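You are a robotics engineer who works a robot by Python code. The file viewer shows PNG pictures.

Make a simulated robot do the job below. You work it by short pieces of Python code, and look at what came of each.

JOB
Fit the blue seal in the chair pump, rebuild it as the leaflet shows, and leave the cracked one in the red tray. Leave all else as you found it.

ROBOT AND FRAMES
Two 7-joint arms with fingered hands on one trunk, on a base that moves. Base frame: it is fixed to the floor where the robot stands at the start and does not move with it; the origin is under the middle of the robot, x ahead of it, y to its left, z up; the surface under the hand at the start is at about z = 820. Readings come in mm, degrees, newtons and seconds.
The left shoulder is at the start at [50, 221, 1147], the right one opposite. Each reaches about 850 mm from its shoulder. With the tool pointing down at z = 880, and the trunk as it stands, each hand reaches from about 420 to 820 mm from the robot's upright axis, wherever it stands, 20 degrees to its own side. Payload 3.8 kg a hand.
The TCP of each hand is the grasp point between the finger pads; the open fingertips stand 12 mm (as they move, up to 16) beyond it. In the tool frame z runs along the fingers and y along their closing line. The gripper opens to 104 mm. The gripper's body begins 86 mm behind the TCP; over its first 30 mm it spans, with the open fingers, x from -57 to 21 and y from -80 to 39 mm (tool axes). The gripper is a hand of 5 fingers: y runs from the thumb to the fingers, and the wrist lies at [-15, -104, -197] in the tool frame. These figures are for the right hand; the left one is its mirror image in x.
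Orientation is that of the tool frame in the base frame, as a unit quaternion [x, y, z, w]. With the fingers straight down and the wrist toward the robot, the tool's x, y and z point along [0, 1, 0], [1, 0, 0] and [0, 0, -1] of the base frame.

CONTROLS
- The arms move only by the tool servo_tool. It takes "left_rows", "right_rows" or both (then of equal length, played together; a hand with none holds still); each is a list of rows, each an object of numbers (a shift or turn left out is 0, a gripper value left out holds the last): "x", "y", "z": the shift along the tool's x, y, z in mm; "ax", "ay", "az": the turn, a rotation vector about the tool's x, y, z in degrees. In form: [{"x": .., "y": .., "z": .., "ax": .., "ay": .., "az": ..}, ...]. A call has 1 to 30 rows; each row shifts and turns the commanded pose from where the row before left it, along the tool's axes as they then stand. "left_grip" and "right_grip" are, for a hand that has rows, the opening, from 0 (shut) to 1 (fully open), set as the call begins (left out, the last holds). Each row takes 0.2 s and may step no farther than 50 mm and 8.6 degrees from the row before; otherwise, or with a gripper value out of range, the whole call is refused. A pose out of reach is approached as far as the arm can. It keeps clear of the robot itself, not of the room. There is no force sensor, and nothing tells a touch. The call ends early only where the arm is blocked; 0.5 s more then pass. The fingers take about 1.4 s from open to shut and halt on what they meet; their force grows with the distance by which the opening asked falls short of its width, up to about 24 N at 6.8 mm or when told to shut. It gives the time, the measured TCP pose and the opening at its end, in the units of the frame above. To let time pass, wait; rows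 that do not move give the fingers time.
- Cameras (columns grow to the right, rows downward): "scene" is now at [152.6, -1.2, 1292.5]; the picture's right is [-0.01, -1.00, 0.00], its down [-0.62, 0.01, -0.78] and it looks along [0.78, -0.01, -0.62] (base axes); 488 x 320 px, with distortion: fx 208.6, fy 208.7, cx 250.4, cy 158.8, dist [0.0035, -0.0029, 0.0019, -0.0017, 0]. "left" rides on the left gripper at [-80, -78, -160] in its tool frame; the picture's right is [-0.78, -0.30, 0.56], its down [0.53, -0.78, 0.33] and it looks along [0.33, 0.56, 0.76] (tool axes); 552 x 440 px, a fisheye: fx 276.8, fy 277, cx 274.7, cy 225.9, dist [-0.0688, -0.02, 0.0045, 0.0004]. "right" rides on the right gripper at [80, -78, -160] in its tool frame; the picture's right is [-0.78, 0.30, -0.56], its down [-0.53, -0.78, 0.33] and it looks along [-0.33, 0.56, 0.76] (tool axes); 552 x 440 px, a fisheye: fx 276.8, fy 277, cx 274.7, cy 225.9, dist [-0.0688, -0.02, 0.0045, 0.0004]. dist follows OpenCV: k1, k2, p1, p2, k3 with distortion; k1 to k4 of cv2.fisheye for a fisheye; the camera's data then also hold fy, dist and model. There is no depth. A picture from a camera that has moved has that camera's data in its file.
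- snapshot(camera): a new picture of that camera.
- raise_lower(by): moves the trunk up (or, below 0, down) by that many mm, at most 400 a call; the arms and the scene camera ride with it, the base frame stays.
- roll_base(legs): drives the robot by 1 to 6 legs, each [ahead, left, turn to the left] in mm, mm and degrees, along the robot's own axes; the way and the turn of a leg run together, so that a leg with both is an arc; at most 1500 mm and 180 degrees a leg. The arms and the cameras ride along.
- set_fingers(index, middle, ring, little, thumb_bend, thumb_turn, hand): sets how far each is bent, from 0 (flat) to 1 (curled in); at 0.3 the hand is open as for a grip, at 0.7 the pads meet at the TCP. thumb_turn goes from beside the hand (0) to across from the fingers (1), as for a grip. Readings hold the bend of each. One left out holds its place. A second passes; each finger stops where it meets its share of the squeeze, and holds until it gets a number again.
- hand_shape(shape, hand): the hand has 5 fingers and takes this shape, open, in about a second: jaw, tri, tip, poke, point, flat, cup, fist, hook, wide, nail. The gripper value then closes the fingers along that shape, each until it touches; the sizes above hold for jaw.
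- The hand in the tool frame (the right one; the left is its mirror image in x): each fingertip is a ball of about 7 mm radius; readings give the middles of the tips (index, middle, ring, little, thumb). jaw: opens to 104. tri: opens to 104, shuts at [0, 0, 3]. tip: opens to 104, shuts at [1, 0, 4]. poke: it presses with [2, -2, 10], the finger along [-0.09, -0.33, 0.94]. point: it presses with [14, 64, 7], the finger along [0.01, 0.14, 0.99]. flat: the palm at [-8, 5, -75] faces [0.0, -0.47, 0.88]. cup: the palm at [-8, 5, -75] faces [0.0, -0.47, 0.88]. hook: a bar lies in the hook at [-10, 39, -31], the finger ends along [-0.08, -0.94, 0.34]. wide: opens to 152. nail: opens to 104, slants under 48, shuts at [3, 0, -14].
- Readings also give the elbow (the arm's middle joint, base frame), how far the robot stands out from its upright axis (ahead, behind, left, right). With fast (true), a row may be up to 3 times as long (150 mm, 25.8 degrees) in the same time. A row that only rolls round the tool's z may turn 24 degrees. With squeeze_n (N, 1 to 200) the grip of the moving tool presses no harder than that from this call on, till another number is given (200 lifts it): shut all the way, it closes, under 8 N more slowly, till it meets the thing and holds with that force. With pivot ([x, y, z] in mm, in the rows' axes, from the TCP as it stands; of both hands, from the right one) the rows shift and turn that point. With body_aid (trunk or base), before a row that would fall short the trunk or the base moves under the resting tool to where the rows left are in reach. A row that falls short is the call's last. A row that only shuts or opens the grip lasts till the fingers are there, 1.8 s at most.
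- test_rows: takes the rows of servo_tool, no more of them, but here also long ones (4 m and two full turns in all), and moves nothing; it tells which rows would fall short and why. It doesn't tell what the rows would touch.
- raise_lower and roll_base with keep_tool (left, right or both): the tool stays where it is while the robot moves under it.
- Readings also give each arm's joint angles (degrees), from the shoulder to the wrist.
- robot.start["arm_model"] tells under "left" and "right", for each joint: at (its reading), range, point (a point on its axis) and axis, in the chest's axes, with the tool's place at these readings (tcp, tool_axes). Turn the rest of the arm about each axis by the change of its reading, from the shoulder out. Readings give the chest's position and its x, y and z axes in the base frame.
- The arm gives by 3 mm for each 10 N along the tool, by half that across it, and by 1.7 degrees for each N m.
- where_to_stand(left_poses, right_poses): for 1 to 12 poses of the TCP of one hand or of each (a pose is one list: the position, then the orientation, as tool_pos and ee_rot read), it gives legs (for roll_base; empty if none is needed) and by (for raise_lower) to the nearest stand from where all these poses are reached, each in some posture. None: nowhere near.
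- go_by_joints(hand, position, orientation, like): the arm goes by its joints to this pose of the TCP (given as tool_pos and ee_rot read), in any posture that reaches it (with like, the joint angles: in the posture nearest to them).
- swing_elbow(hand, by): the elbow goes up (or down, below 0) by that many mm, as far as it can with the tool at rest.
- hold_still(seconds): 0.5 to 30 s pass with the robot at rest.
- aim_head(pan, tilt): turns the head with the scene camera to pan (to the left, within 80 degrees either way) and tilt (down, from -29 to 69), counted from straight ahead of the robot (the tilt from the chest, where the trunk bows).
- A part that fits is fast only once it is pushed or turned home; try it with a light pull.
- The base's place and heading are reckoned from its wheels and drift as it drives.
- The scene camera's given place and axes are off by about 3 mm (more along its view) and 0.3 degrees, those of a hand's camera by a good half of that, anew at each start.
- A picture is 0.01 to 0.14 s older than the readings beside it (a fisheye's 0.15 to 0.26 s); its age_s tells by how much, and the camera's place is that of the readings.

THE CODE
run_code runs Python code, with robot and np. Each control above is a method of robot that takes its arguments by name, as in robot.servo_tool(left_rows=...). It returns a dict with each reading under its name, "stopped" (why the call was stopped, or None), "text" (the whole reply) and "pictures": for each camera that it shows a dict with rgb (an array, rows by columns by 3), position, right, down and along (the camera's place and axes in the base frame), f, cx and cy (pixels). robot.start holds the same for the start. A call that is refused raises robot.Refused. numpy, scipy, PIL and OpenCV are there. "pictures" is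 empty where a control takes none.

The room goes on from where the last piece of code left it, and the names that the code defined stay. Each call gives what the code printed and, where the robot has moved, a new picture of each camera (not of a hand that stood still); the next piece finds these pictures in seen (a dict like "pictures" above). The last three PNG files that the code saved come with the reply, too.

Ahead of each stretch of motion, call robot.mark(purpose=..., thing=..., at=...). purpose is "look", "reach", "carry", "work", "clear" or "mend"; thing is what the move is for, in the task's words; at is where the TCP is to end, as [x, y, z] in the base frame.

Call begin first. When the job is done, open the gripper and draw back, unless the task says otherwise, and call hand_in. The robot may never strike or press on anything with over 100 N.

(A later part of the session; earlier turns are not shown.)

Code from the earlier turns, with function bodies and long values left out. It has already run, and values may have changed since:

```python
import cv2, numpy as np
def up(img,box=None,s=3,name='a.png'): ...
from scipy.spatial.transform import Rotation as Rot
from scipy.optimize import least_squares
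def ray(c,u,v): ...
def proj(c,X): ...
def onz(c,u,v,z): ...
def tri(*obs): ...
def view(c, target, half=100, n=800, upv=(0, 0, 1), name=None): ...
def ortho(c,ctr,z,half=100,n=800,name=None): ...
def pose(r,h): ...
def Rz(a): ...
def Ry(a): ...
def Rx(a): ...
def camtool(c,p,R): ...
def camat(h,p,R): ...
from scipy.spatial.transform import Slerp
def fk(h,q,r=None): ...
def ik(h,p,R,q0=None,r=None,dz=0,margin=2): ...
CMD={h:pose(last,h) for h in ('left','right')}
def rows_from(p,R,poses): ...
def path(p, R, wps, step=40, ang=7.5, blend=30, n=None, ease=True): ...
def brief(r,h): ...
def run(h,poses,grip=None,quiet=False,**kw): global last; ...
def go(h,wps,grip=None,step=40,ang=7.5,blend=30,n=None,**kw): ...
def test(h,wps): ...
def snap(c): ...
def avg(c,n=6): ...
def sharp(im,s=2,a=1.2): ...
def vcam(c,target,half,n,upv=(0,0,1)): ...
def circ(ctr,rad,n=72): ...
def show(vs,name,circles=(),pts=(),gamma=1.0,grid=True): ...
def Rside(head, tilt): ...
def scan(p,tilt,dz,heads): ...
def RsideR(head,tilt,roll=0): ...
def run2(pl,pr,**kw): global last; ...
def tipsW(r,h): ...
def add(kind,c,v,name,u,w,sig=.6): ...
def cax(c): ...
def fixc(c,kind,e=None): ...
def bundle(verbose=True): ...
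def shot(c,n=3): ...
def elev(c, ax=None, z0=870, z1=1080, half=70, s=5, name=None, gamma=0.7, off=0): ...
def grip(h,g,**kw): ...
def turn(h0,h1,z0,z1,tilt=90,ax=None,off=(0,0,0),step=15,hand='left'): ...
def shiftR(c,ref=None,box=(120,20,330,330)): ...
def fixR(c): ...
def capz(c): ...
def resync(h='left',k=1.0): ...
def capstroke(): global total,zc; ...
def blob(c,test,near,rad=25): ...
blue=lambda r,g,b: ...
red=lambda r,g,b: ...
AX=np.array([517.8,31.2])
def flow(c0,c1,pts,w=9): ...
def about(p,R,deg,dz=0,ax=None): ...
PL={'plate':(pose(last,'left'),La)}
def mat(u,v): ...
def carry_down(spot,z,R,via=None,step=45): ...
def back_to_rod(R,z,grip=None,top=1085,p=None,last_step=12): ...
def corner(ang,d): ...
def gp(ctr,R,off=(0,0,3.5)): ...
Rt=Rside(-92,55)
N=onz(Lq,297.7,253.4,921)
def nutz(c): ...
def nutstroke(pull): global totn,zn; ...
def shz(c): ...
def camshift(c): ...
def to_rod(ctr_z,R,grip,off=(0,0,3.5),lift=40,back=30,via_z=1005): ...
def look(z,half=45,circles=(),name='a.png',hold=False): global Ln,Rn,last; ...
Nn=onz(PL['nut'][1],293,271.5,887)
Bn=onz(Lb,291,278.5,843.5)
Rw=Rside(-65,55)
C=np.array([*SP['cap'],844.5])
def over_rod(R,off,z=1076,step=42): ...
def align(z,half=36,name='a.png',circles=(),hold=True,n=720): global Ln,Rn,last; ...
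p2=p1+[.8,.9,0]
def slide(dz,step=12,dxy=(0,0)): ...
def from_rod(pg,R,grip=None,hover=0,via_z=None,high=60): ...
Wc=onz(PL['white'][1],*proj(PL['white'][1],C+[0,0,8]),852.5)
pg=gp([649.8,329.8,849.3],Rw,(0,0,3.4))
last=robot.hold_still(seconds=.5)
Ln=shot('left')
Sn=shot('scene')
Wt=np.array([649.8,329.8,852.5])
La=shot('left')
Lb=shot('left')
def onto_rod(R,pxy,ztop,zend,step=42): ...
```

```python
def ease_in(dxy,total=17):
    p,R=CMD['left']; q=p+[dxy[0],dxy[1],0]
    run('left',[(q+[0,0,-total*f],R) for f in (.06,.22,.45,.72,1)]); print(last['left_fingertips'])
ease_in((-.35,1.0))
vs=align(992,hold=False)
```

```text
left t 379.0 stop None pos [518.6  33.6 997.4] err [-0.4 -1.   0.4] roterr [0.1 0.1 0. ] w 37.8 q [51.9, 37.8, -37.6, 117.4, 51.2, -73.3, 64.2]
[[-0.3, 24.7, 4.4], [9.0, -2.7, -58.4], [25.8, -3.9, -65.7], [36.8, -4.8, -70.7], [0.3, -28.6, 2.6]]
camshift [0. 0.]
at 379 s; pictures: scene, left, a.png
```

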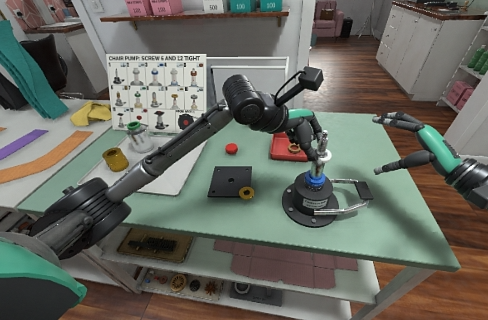

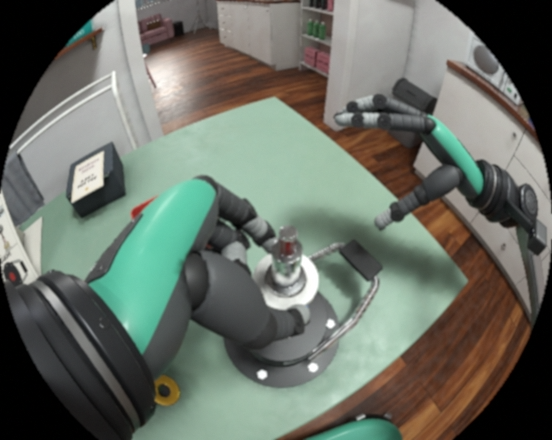

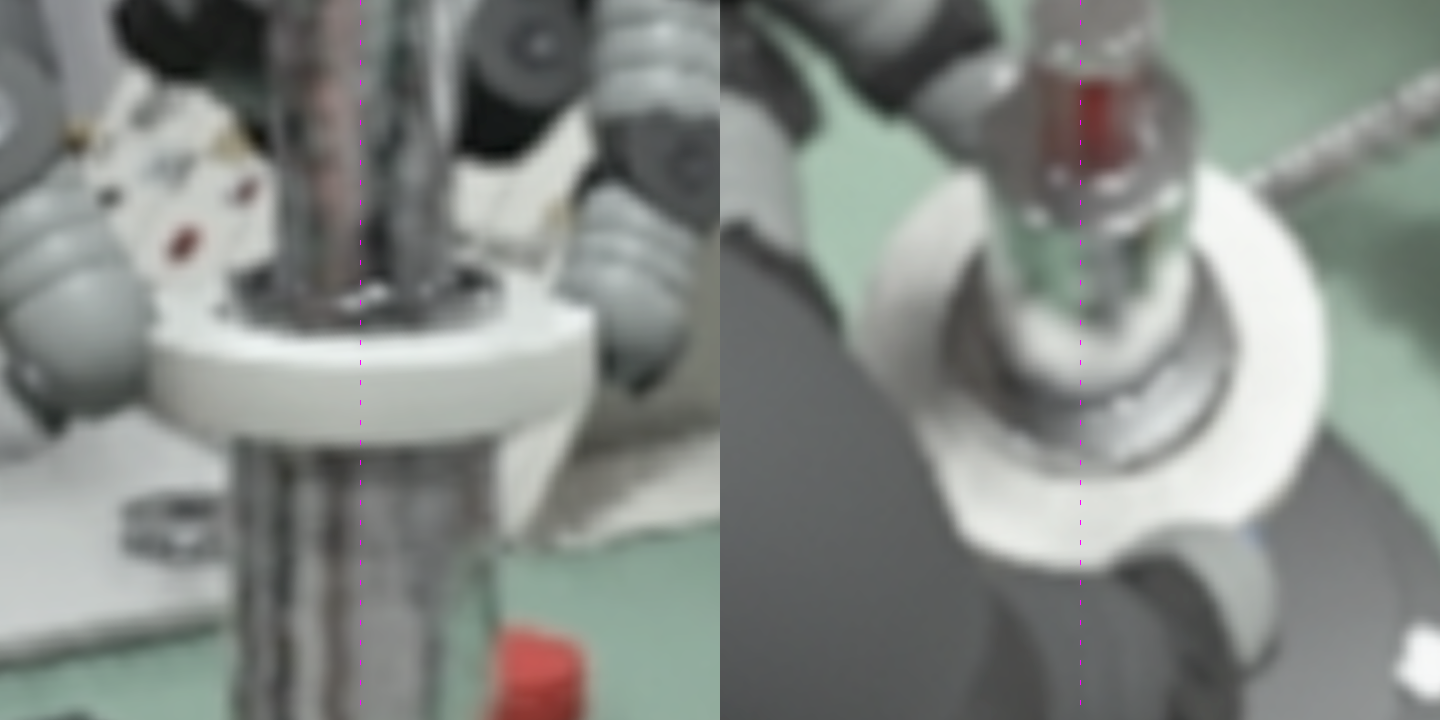

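```python
slide(63.3)
robot.mark(purpose="clear",thing="white ring of the chair pump",at=(CMD['left'][0]+[0,60,30]).tolist())
grip('left',.62)
vs=look(926,45,[([*AX,934.5],23.3),([*AX,926.5],23.3)],name='b.png')
Lq=PL['bush'][1]
Sn=shot('scene'); brown=lambda r,g,b:(r>1.55*g)&(r>1.9*b)&(r>50)
print(Bn)
show([vcam(Sn,[480,600,850],130,700)],'a.png',circles=[(Nn,27.5),(Bn,23),(N+[0,0,8],21)])
```

```text
left t 380.8 stop None pos [518.8  33.9 934.2] err [-0.2 -0.7  0.5] roterr [-0.2  0.   0.1] w 37.6 q [44.4, 38.8, -39.8, 116.1, 46.2, -65.2, 62.2]
[[-0.3, 24.7, 4.4], [9.0, -2.7, -58.4], [25.8, -3.9, -65.7], [36.8, -4.8, -70.7], [0.3, -28.6, 2.6]]
left t 382.5 stop None pos [520.4  34.  931.9] err [ 1.4 -0.6 -1.8] roterr [-0.1 -0.1  0.2] w 67.7 q [44.3, 38.8, -39.9, 116.0, 46.1, -65.1, 62.2]
 tips [[0.7, 39.3, 4.1], [8.9, -4.2, -47.8], [25.0, -6.9, -57.4], [37.4, -8.0, -63.0], [0.0, -40.4, 3.0]] [0.45, 0.93, 0.96, 0.97, 0.44, 1.0]
 tipsW [[559.6, 31.0, 928.2], [517.3, 68.9, 965.9], [480.0, 33.6, 929.4]]
camshift [-0.  0.]
[502.4 548.  843.5]
at 383 s; pictures: scene, left, b.png, a.png
```

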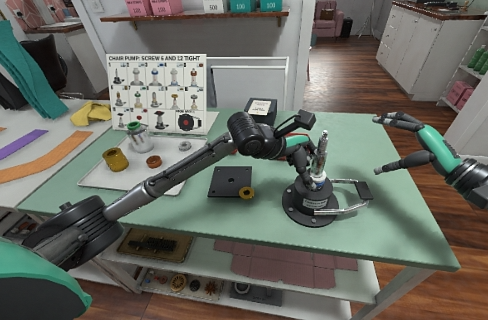

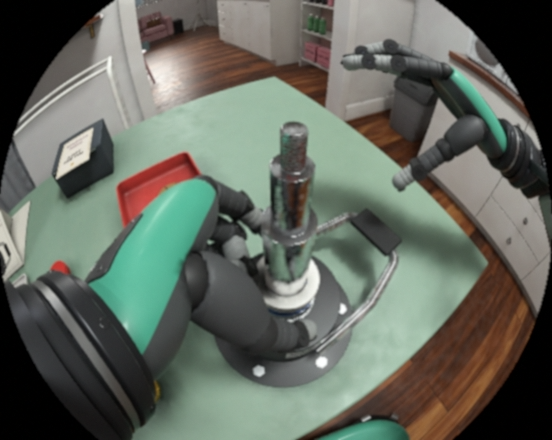

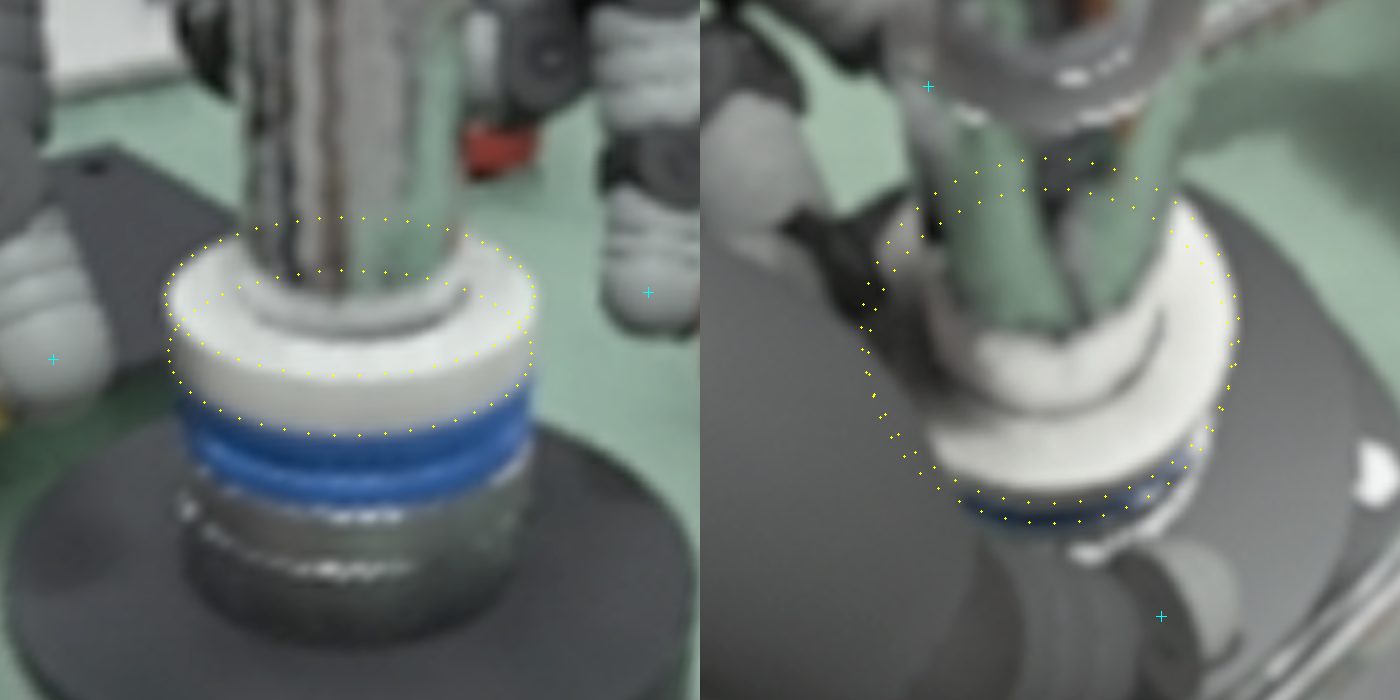

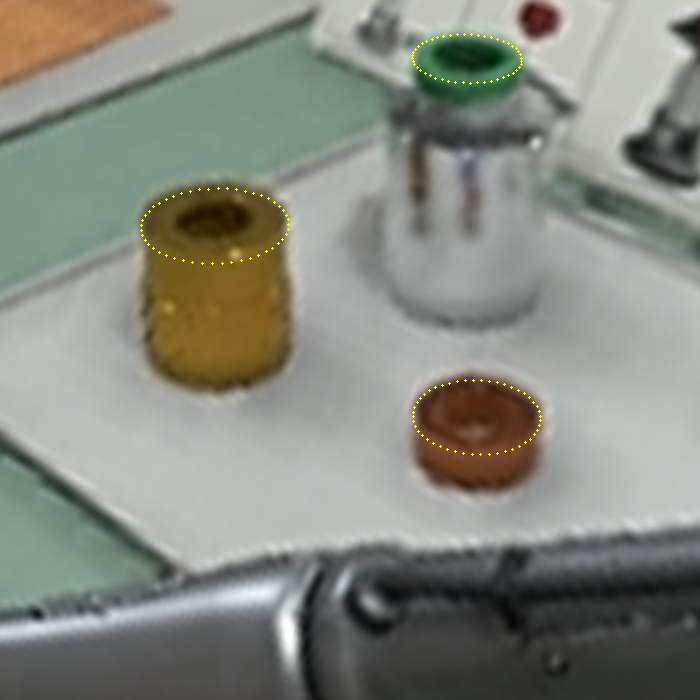

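```python
Rbu=Rside(3,55); pg=gp([502.6,548.5,838.3],Rbu,(0,0,3.4))
robot.mark(purpose="reach",thing="brown bush of the chair pump",at=pg.tolist())
from_rod(pg,Rbu,grip=.62,hover=0,via_z=950,high=75)
last=robot.hold_still(seconds=.5); brief(last,'left'); print(tipsW(last,'left')[[0,4]])
Ln=shot('left'); Sn=shot('scene'); Rn=fixR(shot('right')); Wt=np.array([502.6,548.5,844])
show([vcam(Ln,Wt,48,600),vcam(Rn,Wt,55,600)],'a.png',circles=[(Wt,23)],pts=list(tipsW(last,'left')[[0,4]]))
```

```text
left t 386.8 stop None pos [498.3 546.3 840.9] err [-2.4 -2.1 -0.2] roterr [-0.2 -0.1  0.3] w 67.8 q [-3.6, 71.0, -2.3, 105.6, 18.7, -70.8, 133.4]
left t 387.3 stop None pos [498.2 546.1 840.9] err [-2.5 -2.3 -0.2] roterr [-0.2 -0.1  0.3] w 67.8 q [-3.6, 71.0, -2.2, 105.7, 18.7, -70.8, 133.4]
[[497.7 585.4 837. ]
 [502.2 505.9 838.6]]
at 387 s; pictures: scene, left, a.png
```

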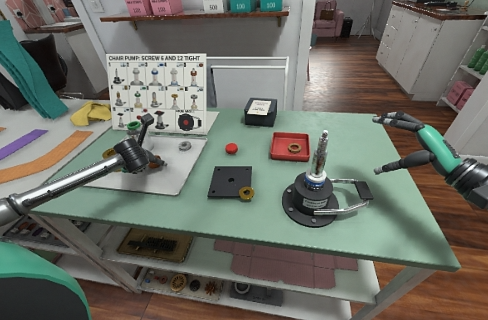

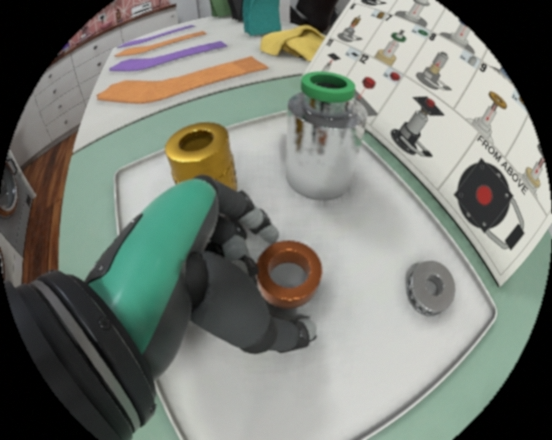

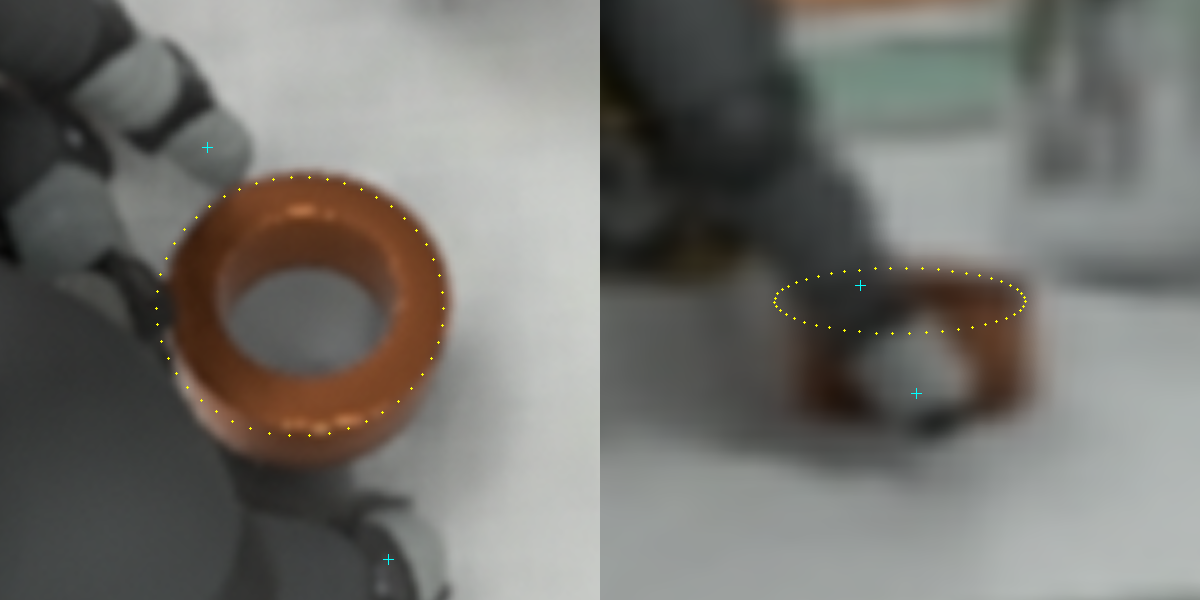

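```python
v=vcam(Ln,Wt,48,600); Bc=onz(v,309,295,844); mid=tipsW(last,'left')[[0,4]].mean(0); print(Bc,mid)
d=np.r_[Bc[:2]-mid[:2]+[0,1.2],.3]; print(d)
run('left',[(CMD['left'][0]+d*.6,Rbu),(CMD['left'][0]+d,Rbu)],quiet=True); grip('left',0,squeeze_n=20)
La=shot('left')
robot.mark(purpose="carry",thing="brown bush of the chair pump",at=gp([*AX,949],Rt).tolist())
go('left',[(CMD['left'][0]+[0,0,20],Rbu)],step=7); print(last['left_fingertips'])
Lb=shot('left')
up(np.hstack([La['rgb'][210:350,215:355],Lb['rgb'][210:350,215:355]]),None,5,'a.png')
```

```text
[504.3 548.8 844. ] [500.  545.6 837.8]
[4.3 4.3 0.3]
left t 389.8 stop None pos [500.9 551.6 840.6] err [-4.1 -1.1 -0.8] roterr [-0.2 -0.1  0.2] w 36.8 q [-2.1, 70.7, -3.0, 104.4, 18.9, -70.4, 132.4]
 tips [[0.4, 25.1, 4.0], [8.1, -4.7, -51.2], [24.7, -6.7, -59.4], [36.7, -8.2, -65.2], [-0.1, -28.8, 2.5]] [0.56, 0.96, 0.98, 0.99, 0.55, 1.0]
 tipsW [[501.5, 576.8, 837.0], [465.2, 545.0, 877.9], [504.0, 522.9, 838.7]]
left t 390.9 stop None pos [501.6 552.2 861.2] err [-3.4 -0.5 -0.2] roterr [-0.2 -0.1  0.2] w 36.3 q [-3.1, 72.3, -0.1, 105.9, 21.3, -71.9, 131.3]
[[0.4, 25.1, 4.0], [8.3, -2.3, -58.9], [25.1, -4.9, -64.9], [37.6, -5.7, -70.0], [-0.1, -28.8, 2.5]]
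at 391 s; pictures: scene, left, a.png
```

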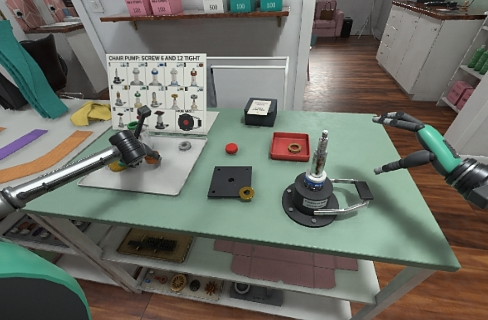

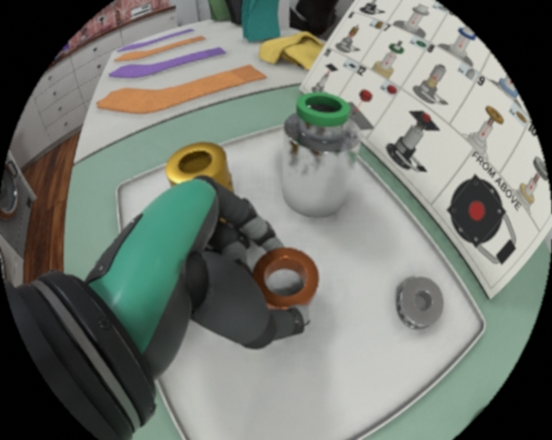

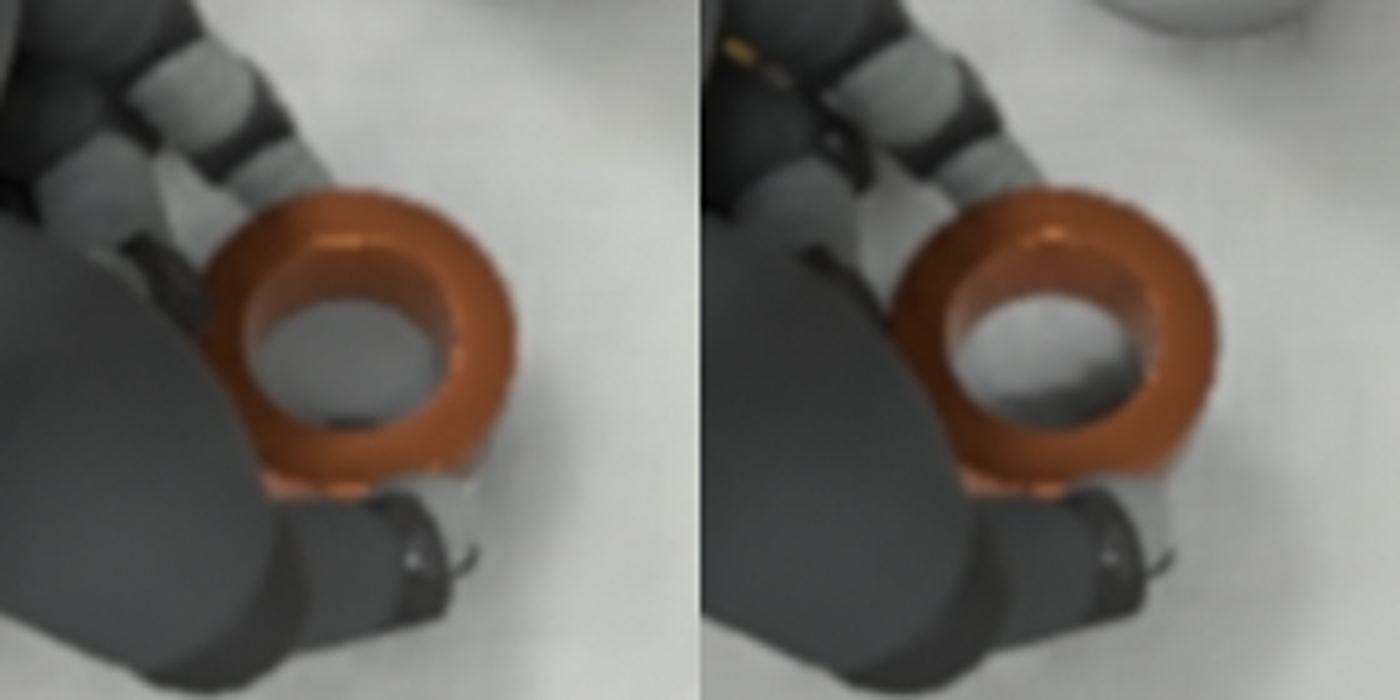

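```python
onto_rod(Rt,[519.2,34.4],1086,1023)
vs=align(1010,circles=[([*AX,1037],8.3),([*AX,999],13.5)])
```

```text
left t 396.4 stop None pos [ 518.    32.5 1021.7] err [-1.2 -1.9 -1.3] roterr [ 0.  -0.1  0.3] w 36.3 q [-40.4, 135.9, 47.0, 117.4, 76.1, -24.8, 95.1]
[[0.0, 23.6, 4.4], [8.3, -2.3, -58.9], [25.4, -4.6, -65.2], [37.6, -5.7, -70.0], [-0.8, -29.2, 2.7]]
left t 396.9 stop None pos [ 518.    32.4 1021.8] err [-1.2 -2.  -1.2] roterr [ 0.  -0.1  0.3] w 36.8 q [-40.4, 135.9, 47.0, 117.4, 76.1, -24.9, 95.1]
camshift [-0.2 -0.1]
at 397 s; pictures: scene, left, a.png
```

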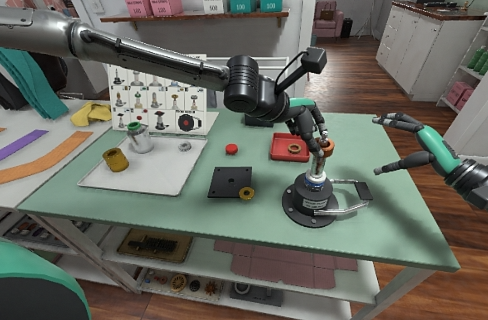

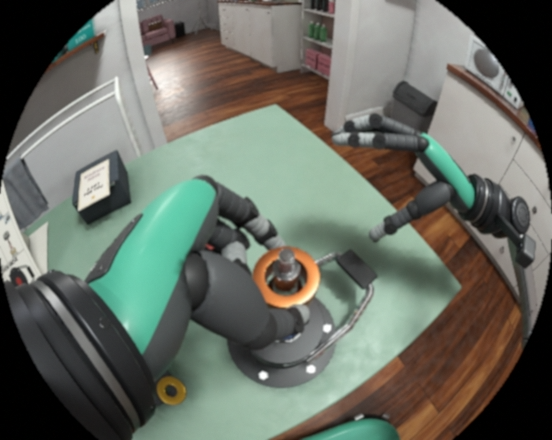

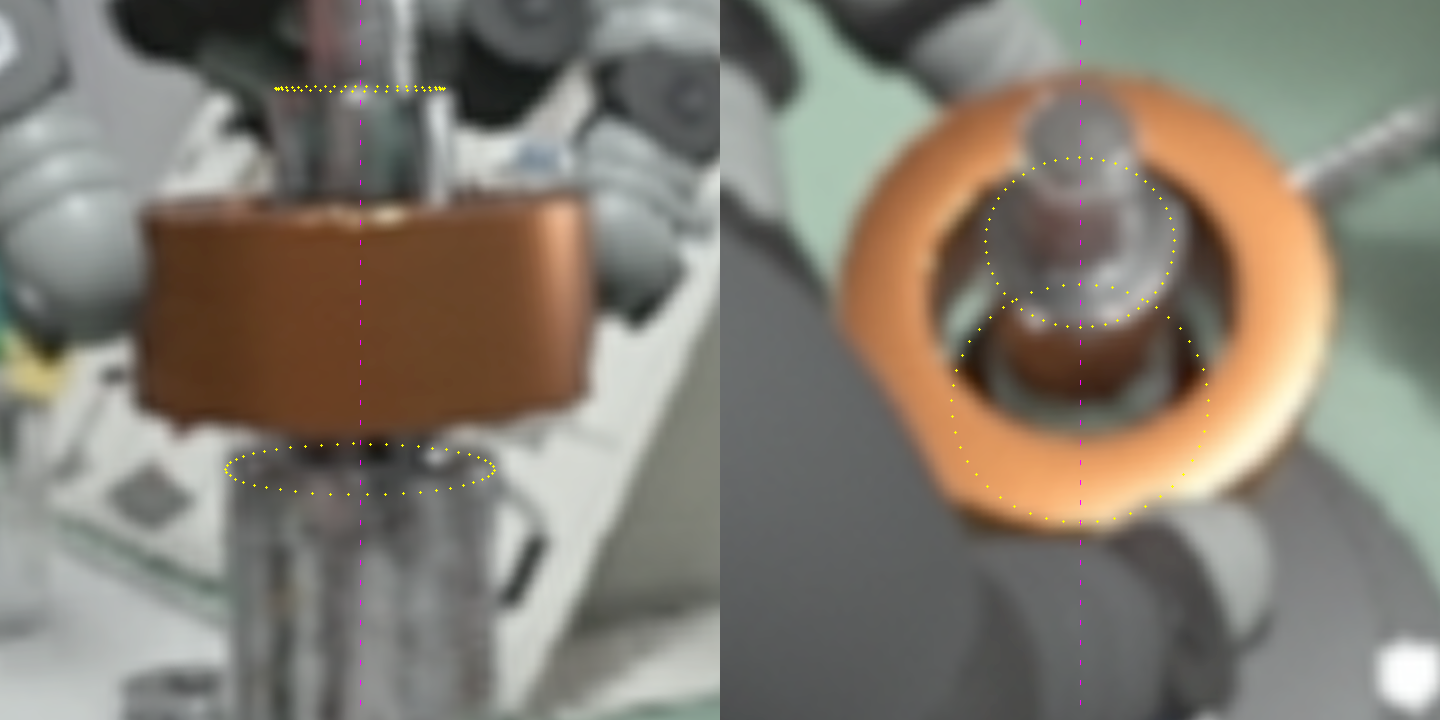

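```python
print(last['left_elbow'])
ease_in((-.1,.2),20)
vs=align(995,hold=False)
```

```text
[229.2, 407.4, 1286.9]
left t 398.8 stop None pos [ 518.5   33.4 1000.9] err [-0.6 -1.2 -2.1] roterr [ 0.1 -0.   0.3] w 36.1 q [-43.3, 136.0, 46.8, 117.6, 69.6, -24.2, 99.7]
[[-2.0, 25.0, 3.7], [8.3, -2.3, -58.9], [25.4, -4.6, -65.2], [37.6, -5.7, -70.0], [-1.5, -29.1, 2.8]]
camshift [-0.1  0. ]
at 399 s; pictures: scene, left, a.png
```

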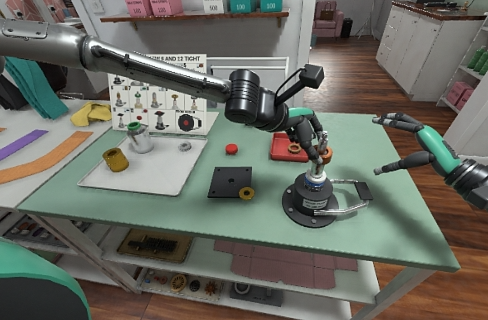

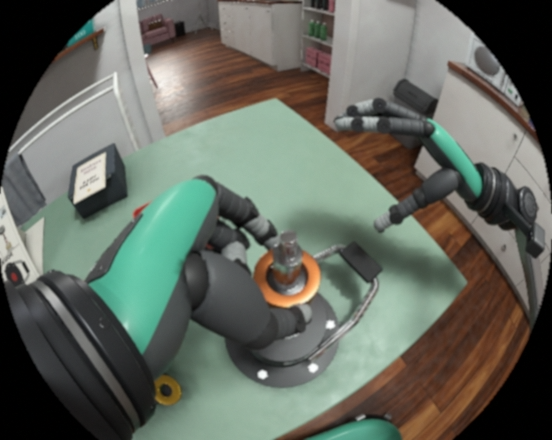

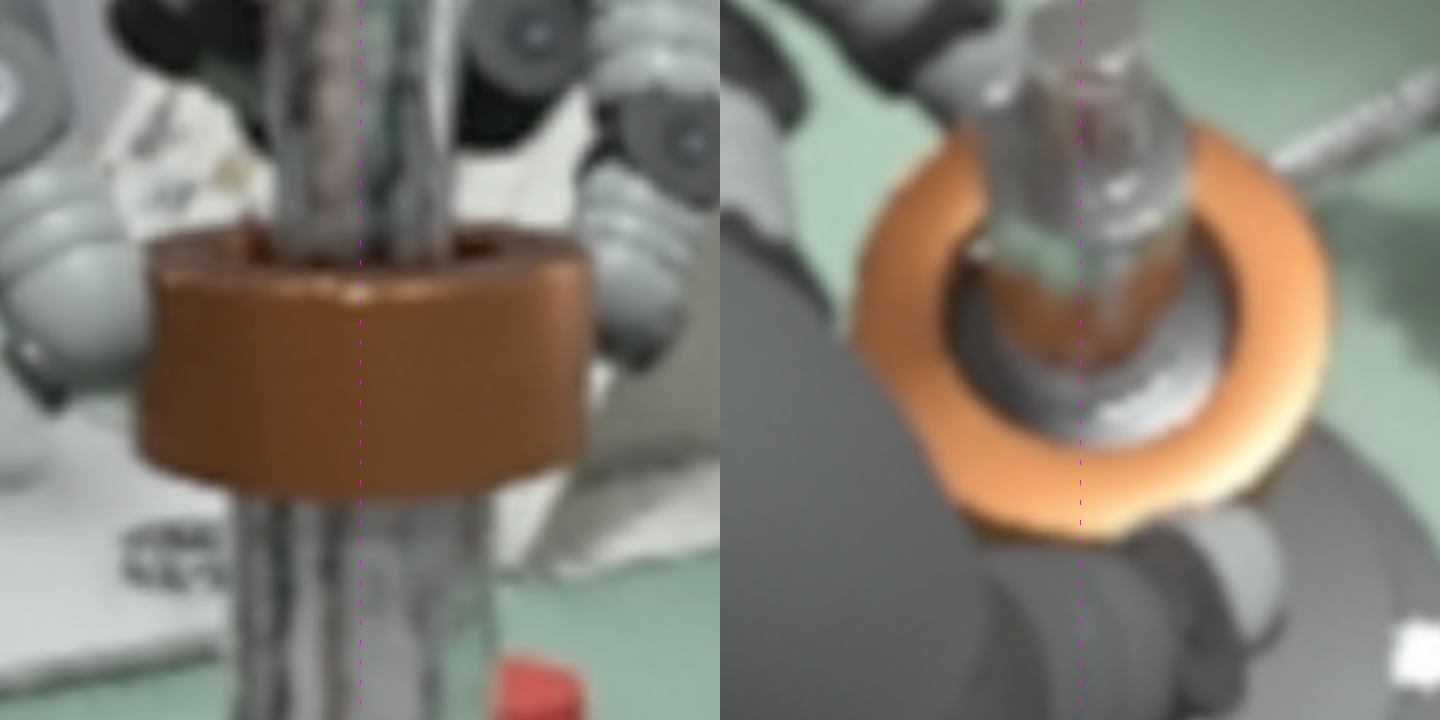

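```python
slide(52.8,step=10)
robot.mark(purpose="clear",thing="brown bush of the chair pump",at=(CMD['left'][0]+[0,60,30]).tolist())
grip('left',.62)
vs=look(935,45,[([*AX,954.5],23),([*AX,934.5],23)],name='b.png')
Lq=La  # picture taken at the bush on the mat
Nn2,e=tri((Lq,197,160.5),(PL['nut'][1],293,271.5)); print(Nn2,e)
Sn=shot('scene')
show([vcam(Lq,Nn2,45,500),vcam(PL['nut'][1],Nn2,45,500),vcam(Sn,Nn2,60,500)],'a.png',circles=[(Nn2,27.5),(Nn2,14.5)])
```

```text
left t 400.5 stop None pos [519.2  33.8 950.2] err [ 0.1 -0.8  0. ] roterr [ 0.1 -0.1  0.1] w 36.1 q [-53.3, 135.3, 48.8, 116.8, 53.7, -24.2, 109.1]
[[-2.0, 25.0, 3.7], [8.3, -2.3, -58.9], [25.4, -4.6, -65.2], [37.6, -5.7, -70.0], [-1.5, -29.1, 2.8]]
left t 402.2 stop None pos [518.4  32.7 949. ] err [-0.7 -1.9 -1.2] roterr [-0.  -0.1  0.3] w 67.9 q [-53.5, 135.3, 49.1, 116.8, 53.3, -24.4, 109.4]
 tips [[0.2, 38.5, 4.1], [9.1, -4.4, -48.0], [24.6, -7.2, -57.1], [36.2, -8.0, -62.9], [0.1, -40.6, 3.2]] [0.45, 0.93, 0.96, 0.97, 0.44, 1.0]
 tipsW [[556.8, 29.4, 945.6], [515.0, 67.8, 983.1], [477.8, 32.1, 946.2]]
camshift [0. 0.]
[457.  650.5 873.7] [[1.5, -2.1], [-0.2, 2.9]]
at 402 s; pictures: scene, left, b.png, a.png
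```

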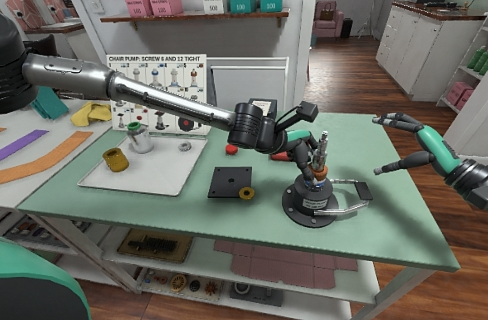

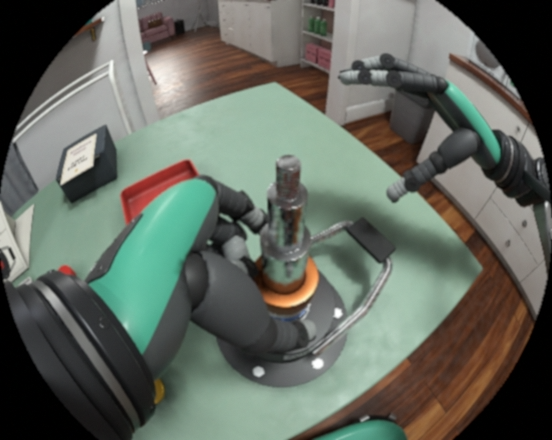

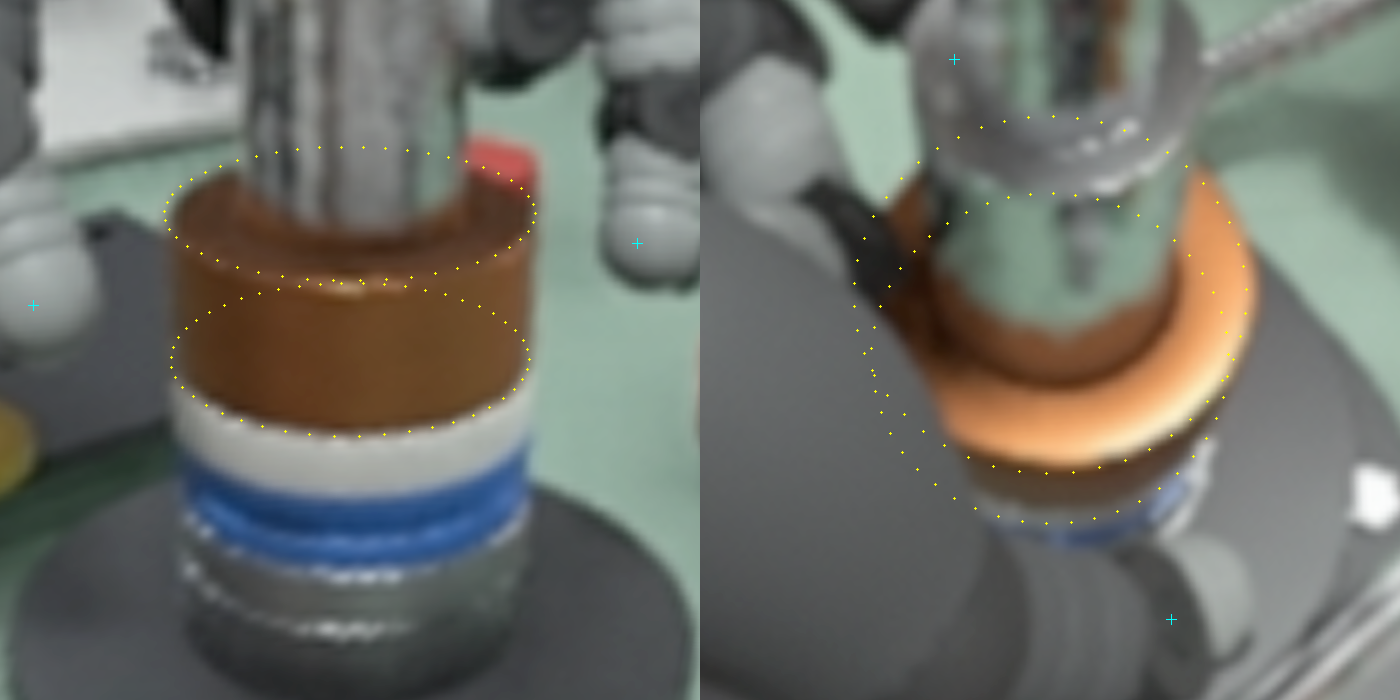

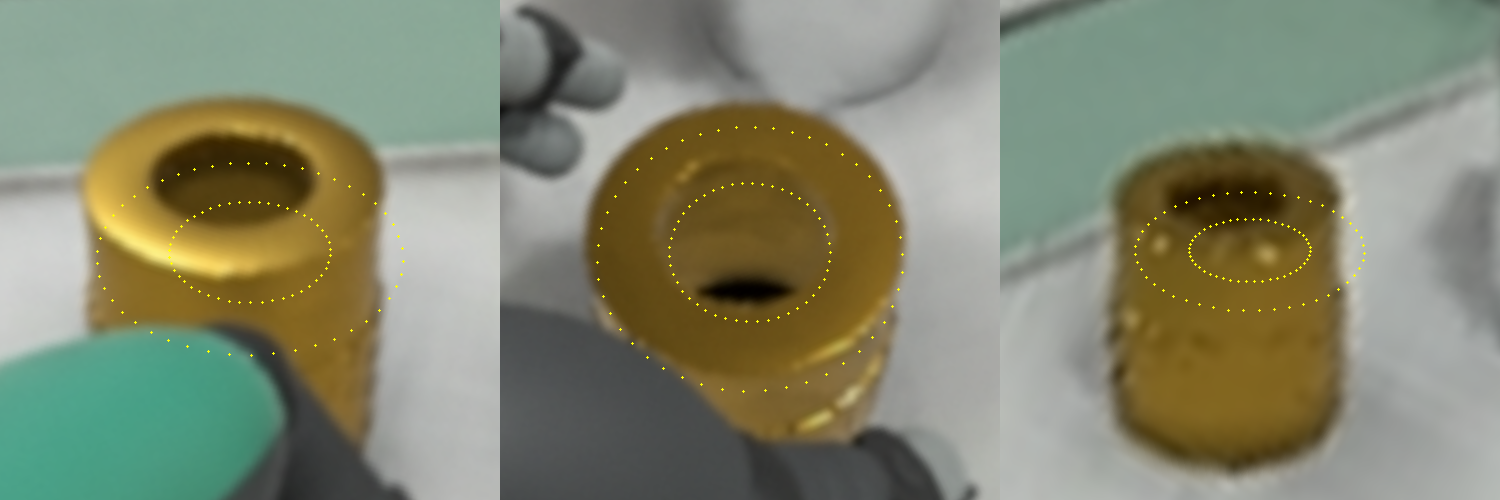

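```python
v1,v2,v3=vcam(Lq,Nn2,45,500),vcam(PL['nut'][1],Nn2,45,500),vcam(Sn,Nn2,60,500)
Nn,e=tri((v1,234,180),(v2,246,238),(v3,224,195)); print(Nn,e)
Rnu=Rside(-5,45); pg=gp([*Nn[:2],Nn[2]-16],Rnu,(0,0,3.5))
hd=Rnu.apply([0,0,1.]); hd[2]=0; hd/=np.linalg.norm(hd); pre=pg-hd*25+[0,0,62]
p0,R0_=CMD['left']
ps=path(p0,R0_,[(p0+[2,62,28],R0_),([490,400,965],Rside(-45,50)),(pre,Rnu)],step=44,ang=8.2,blend=45)
print(len(ps),robot.test_rows(left_rows=rows_from(*CMD['left'],ps))['text'])
```

```text
[452.2 651.3 888.4] [[-11.7, -1.5], [-6.2, -9.0], [5.7, 4.9]]
16 every row is in reach
left fingertips at the last pose, as now bent (base frame): [[428.0, 691.0, 933.0], [382.0, 651.0, 964.0], [363.0, 650.0, 958.0], [351.0, 650.0, 954.0], [420.0, 611.0, 934.0]]
at 402 s; pictures: scene
```

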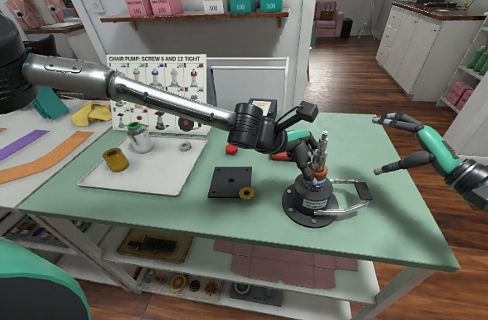

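```python
robot.mark(purpose="reach",thing="brass nut of the chair pump",at=pg.tolist())
run('left',ps,grip=.9); print(last['left_elbow'])
```

```text
left t 405.8 stop None pos [421.5 651.2 936.5] err [-3.3 -2.5 -0.4] roterr [0.1 0.3 0.1] w 95.5 q [-28.3, 47.9, 50.7, 109.3, 33.0, -56.0, 90.9]
[-40.3, 452.7, 995.5]
at 406 s; pictures: scene, left
```

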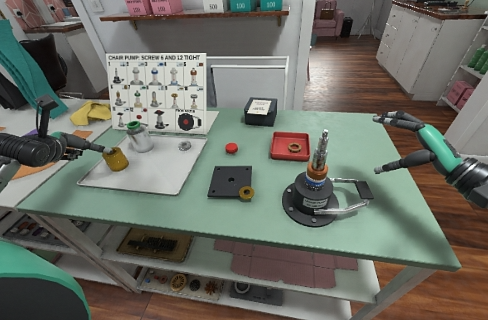

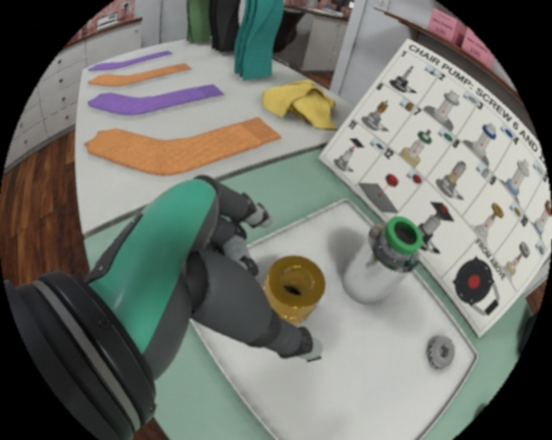

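```python
last=robot.hand_shape(shape='tri',hand='left'); brief(last,'left')
Ln=shot('left'); v=vcam(Ln,Nn,45,600); show([v],'a.png',circles=[(Nn,27.5),(Nn,14.5)])
def simq(q,p,R,wps):
    for a,b in path(p,R,wps,step=30,ang=6):
        q,e,er=ik('left',a,b,q)
    return q.round()
print('check old',simq([-3.1,72.3,-.1,105.9,21.3,-71.9,131.3],np.array([502,552,861.]),Rbu,[([502,552,921],Rbu),([516,144,1092],Rside(-83,55)),([519,34,1023],Rt)]))
qn=ik('left',pg,Rnu)[0]; print(qn)
print('now',simq(qn,pg,Rnu,[(pg+[0,0,60],Rnu),([500,144,1126],Rside(-83,45)),([519,34,1060],Rside(-92,45))]))
print('now2',simq(qn,pg,Rnu,[(pg+[0,0,60],Rside(-25,45)),([480,500,980],Rside(-65,45)),([500,144,1126],Rside(-88,45)),([519,34,1060],Rside(-92,45))]))
```

```text
left t 406.7 stop None pos [421.2 650.4 936.2] err [-3.6 -3.3 -0.7] roterr [0.2 0.3 0. ] w 95.6 q [-28.3, 47.9, 50.6, 109.4, 32.8, -56.1, 91.1]
check old [-37. 138.  43. 117.  79. -22.  94.]
[-21.   48.   38.  100.8  25.6 -48.6  94.9]
now [-38. 131.  47. 117.  88. -18.  87.]
now2 [-33. 135.  40. 117.  91. -14.  87.]
at 407 s; pictures: scene, left, a.png
```

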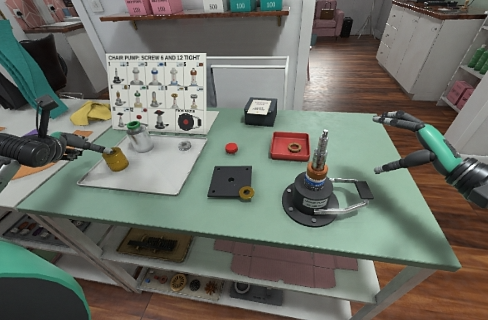

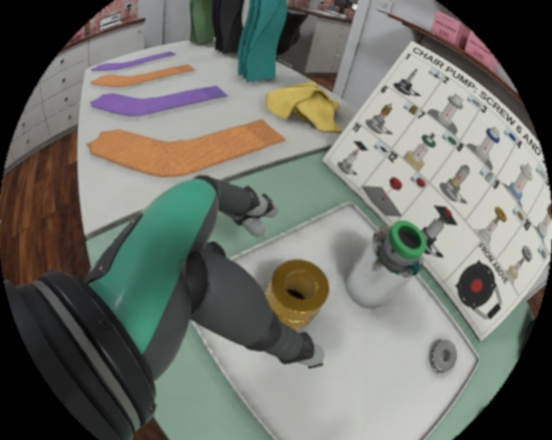

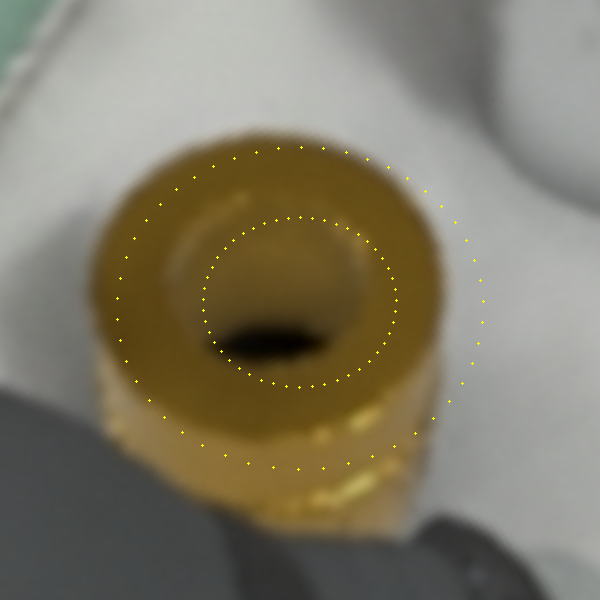

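```python
Nn,e=tri((v1,234,180),(v,268,286),(v3,224,195)); print(Nn,e)
def elbow_q(q0,p,R,dz):
    q0=np.array(q0,float); ez=fk('left',q0)[2][3][2]+dz; q=q0
    for z in np.linspace(ez-dz,ez,8):
        def f(q_):
            pp,RR,pt_=fk('left',q_); return np.r_[pp-p,(RR*R.inv()).as_rotvec()*300,pt_[3][2]-z]
        q=least_squares(f,q).x
    return q
pc,Rc_=pose(last,'left')
for dz in (-40,-70,-100,-120):
    q=elbow_q(last['left_joint angles'],pc,Rc_,dz); qn=ik('left',pg,Rnu,q)[0]
    print(dz,q.round(),simq(qn,pg,Rnu,[(pg+[0,0,60],Rnu),([500,144,1126],Rside(-83,45)),([519,34,1060],Rside(-92,45))]))
```

```text
[453.4 657.6 884.8] [[-0.0, -5.1], [3.7, -3.0], [-1.6, 4.7]]
-40 [-17.  41.  49. 109.  30. -61.  81.] [ 57.  41. -35. 117.  62. -69.  68.]
-70 [ -7.  34.  49. 109.  26. -65.  72.] [ 51.  33. -27. 117.  57. -76.  64.]
-100 [  6.  25.  52. 109.  20. -71.  59.] [ 44.  19. -16. 117.  48. -87.  55.]
-120 [ 18.  16.  56. 110.  13. -74.  46.] [ 41.   2.  -7. 117.  36. -98.  44.]
at 407 s; pictures: none, as the robot has not moved
```

```python
last=robot.swing_elbow(hand='left',by=-75); brief(last,'left')
last=robot.hand_shape(shape='tip',hand='left')
Nn=onz(v,268,286,886.5); print(Nn)
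CMD['left']=(CMD['left'][0]+[-2.5,-2,-.5],CMD['left'][1])
pg=gp([*Nn[:2],874],Rnu,(0,0,3.5))
ps=path(*CMD['left'],[(pg+[-4,0,14],Rnu)],step=22,ease=False); ps+=path(*ps[-1],[(pg,Rnu)],step=7,ease=False)
run('left',ps,grip=.76)
last=robot.hold_still(seconds=.5); brief(last,'left'); print(tipsW(last,'left')[[0,4]])
Ln=shot('left'); v=vcam(Ln,Nn,52,700); show([v],'a.png',circles=[(Nn,27.2),(Nn,14.5)],pts=list(tipsW(last,'left')[[0,4]]))
```

```text
left t 407.9 stop None pos [421.7 650.1 936. ] err [-3.1 -3.6 -0.9] roterr [ 0.2  0.3 -0.1] w 98.6 q [-6.0, 33.5, 49.3, 109.3, 26.0, -65.8, 71.2]
[451.9 657.2 886.5]
left t 410.5 stop None pos [449.3 657.8 875.7] err [-0.1  0.4 -0.8] roterr [0.2 0.3 0. ] w 79.9 q [-2.6, 31.5, 42.5, 99.9, 21.3, -56.3, 71.3]
left t 411.0 stop None pos [449.2 657.9 876. ] err [-0.2  0.5 -0.5] roterr [0.2 0.3 0. ] w 79.9 q [-2.6, 31.5, 42.6, 99.9, 21.2, -56.3, 71.3]
[[455.9 703.7 873.3]
 [447.3 611.6 872.6]]
at 411 s; pictures: scene, left, a.png
```

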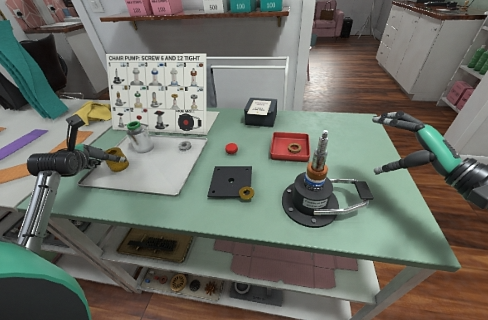

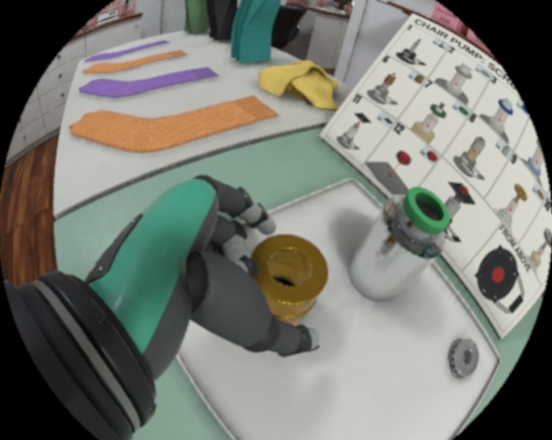

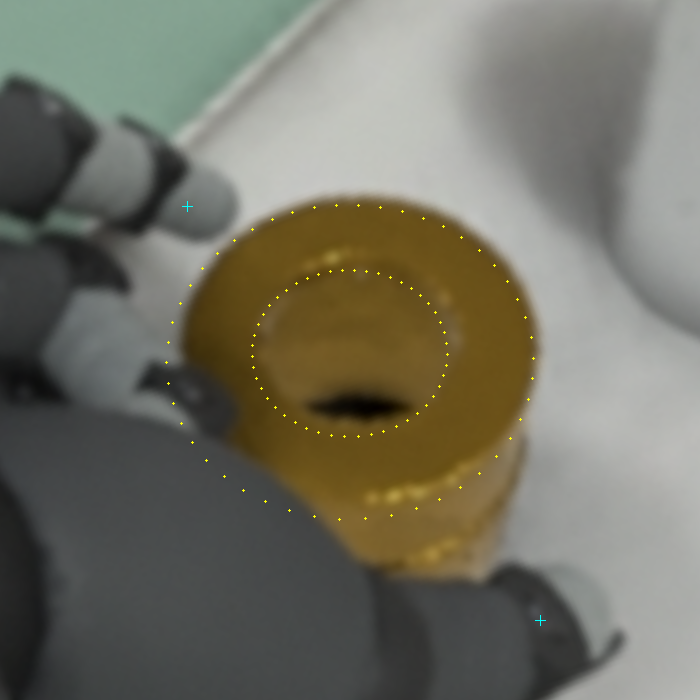

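```python
Nc=onz(v,362,344,886.5); print(Nc)
Rnu=Rside(-5,52); pg=gp([Nc[0],Nc[1]+.8,878],Rnu,(0,0,3.5))
go('left',[(pg,Rnu)],n=2)
grip('left',0,squeeze_n=200)
La=shot('left')
robot.mark(purpose="carry",thing="brass nut of the chair pump",at=gp([*AX,958],Rside(-92,52)).tolist())
go('left',[(CMD['left'][0]+[0,0,22],Rnu)],step=7); print(last['left_fingertips'])
Lb=shot('left')
up(np.hstack([La['rgb'][200:350,215:365],Lb['rgb'][200:350,215:365]]),None,4.5,'a.png')
```

```text
[453.9 656.6 886.5]
left t 411.9 stop None pos [450.4 657.7 879.8] err [-1.4  0.1 -1. ] roterr [-0.1 -0.2  0.1] w 79.9 q [-0.6, 35.7, 40.0, 99.1, 19.6, -63.8, 71.5]
left t 413.8 stop None pos [450.6 658.  879.5] err [-1.2  0.4 -1.3] roterr [-0.1 -0.2  0.1] w 48.9 q [-0.5, 35.7, 40.0, 99.0, 19.6, -63.7, 71.6]
 tips [[-0.6, 32.5, 4.1], [9.0, -3.6, -50.4], [25.4, -6.6, -57.6], [36.2, -8.6, -63.6], [0.3, -31.4, 3.4]] [0.5, 0.94, 0.97, 0.98, 0.52, 1.0]
 tipsW [[456.4, 690.1, 876.6], [412.2, 657.8, 913.5], [449.8, 626.5, 876.7]]
left t 415.1 stop None pos [449.6 658.7 902. ] err [-2.2  1.1 -0.8] roterr [-0.1 -0.2  0.1] w 44.6 q [0.1, 37.0, 41.2, 100.8, 20.7, -67.0, 71.3]
[[-0.1, 32.7, 4.6], [9.7, -4.1, -59.2], [24.8, -5.2, -65.2], [37.2, -5.1, -69.8], [1.2, -30.1, 2.8]]
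at 415 s; pictures: scene, left, a.png
```

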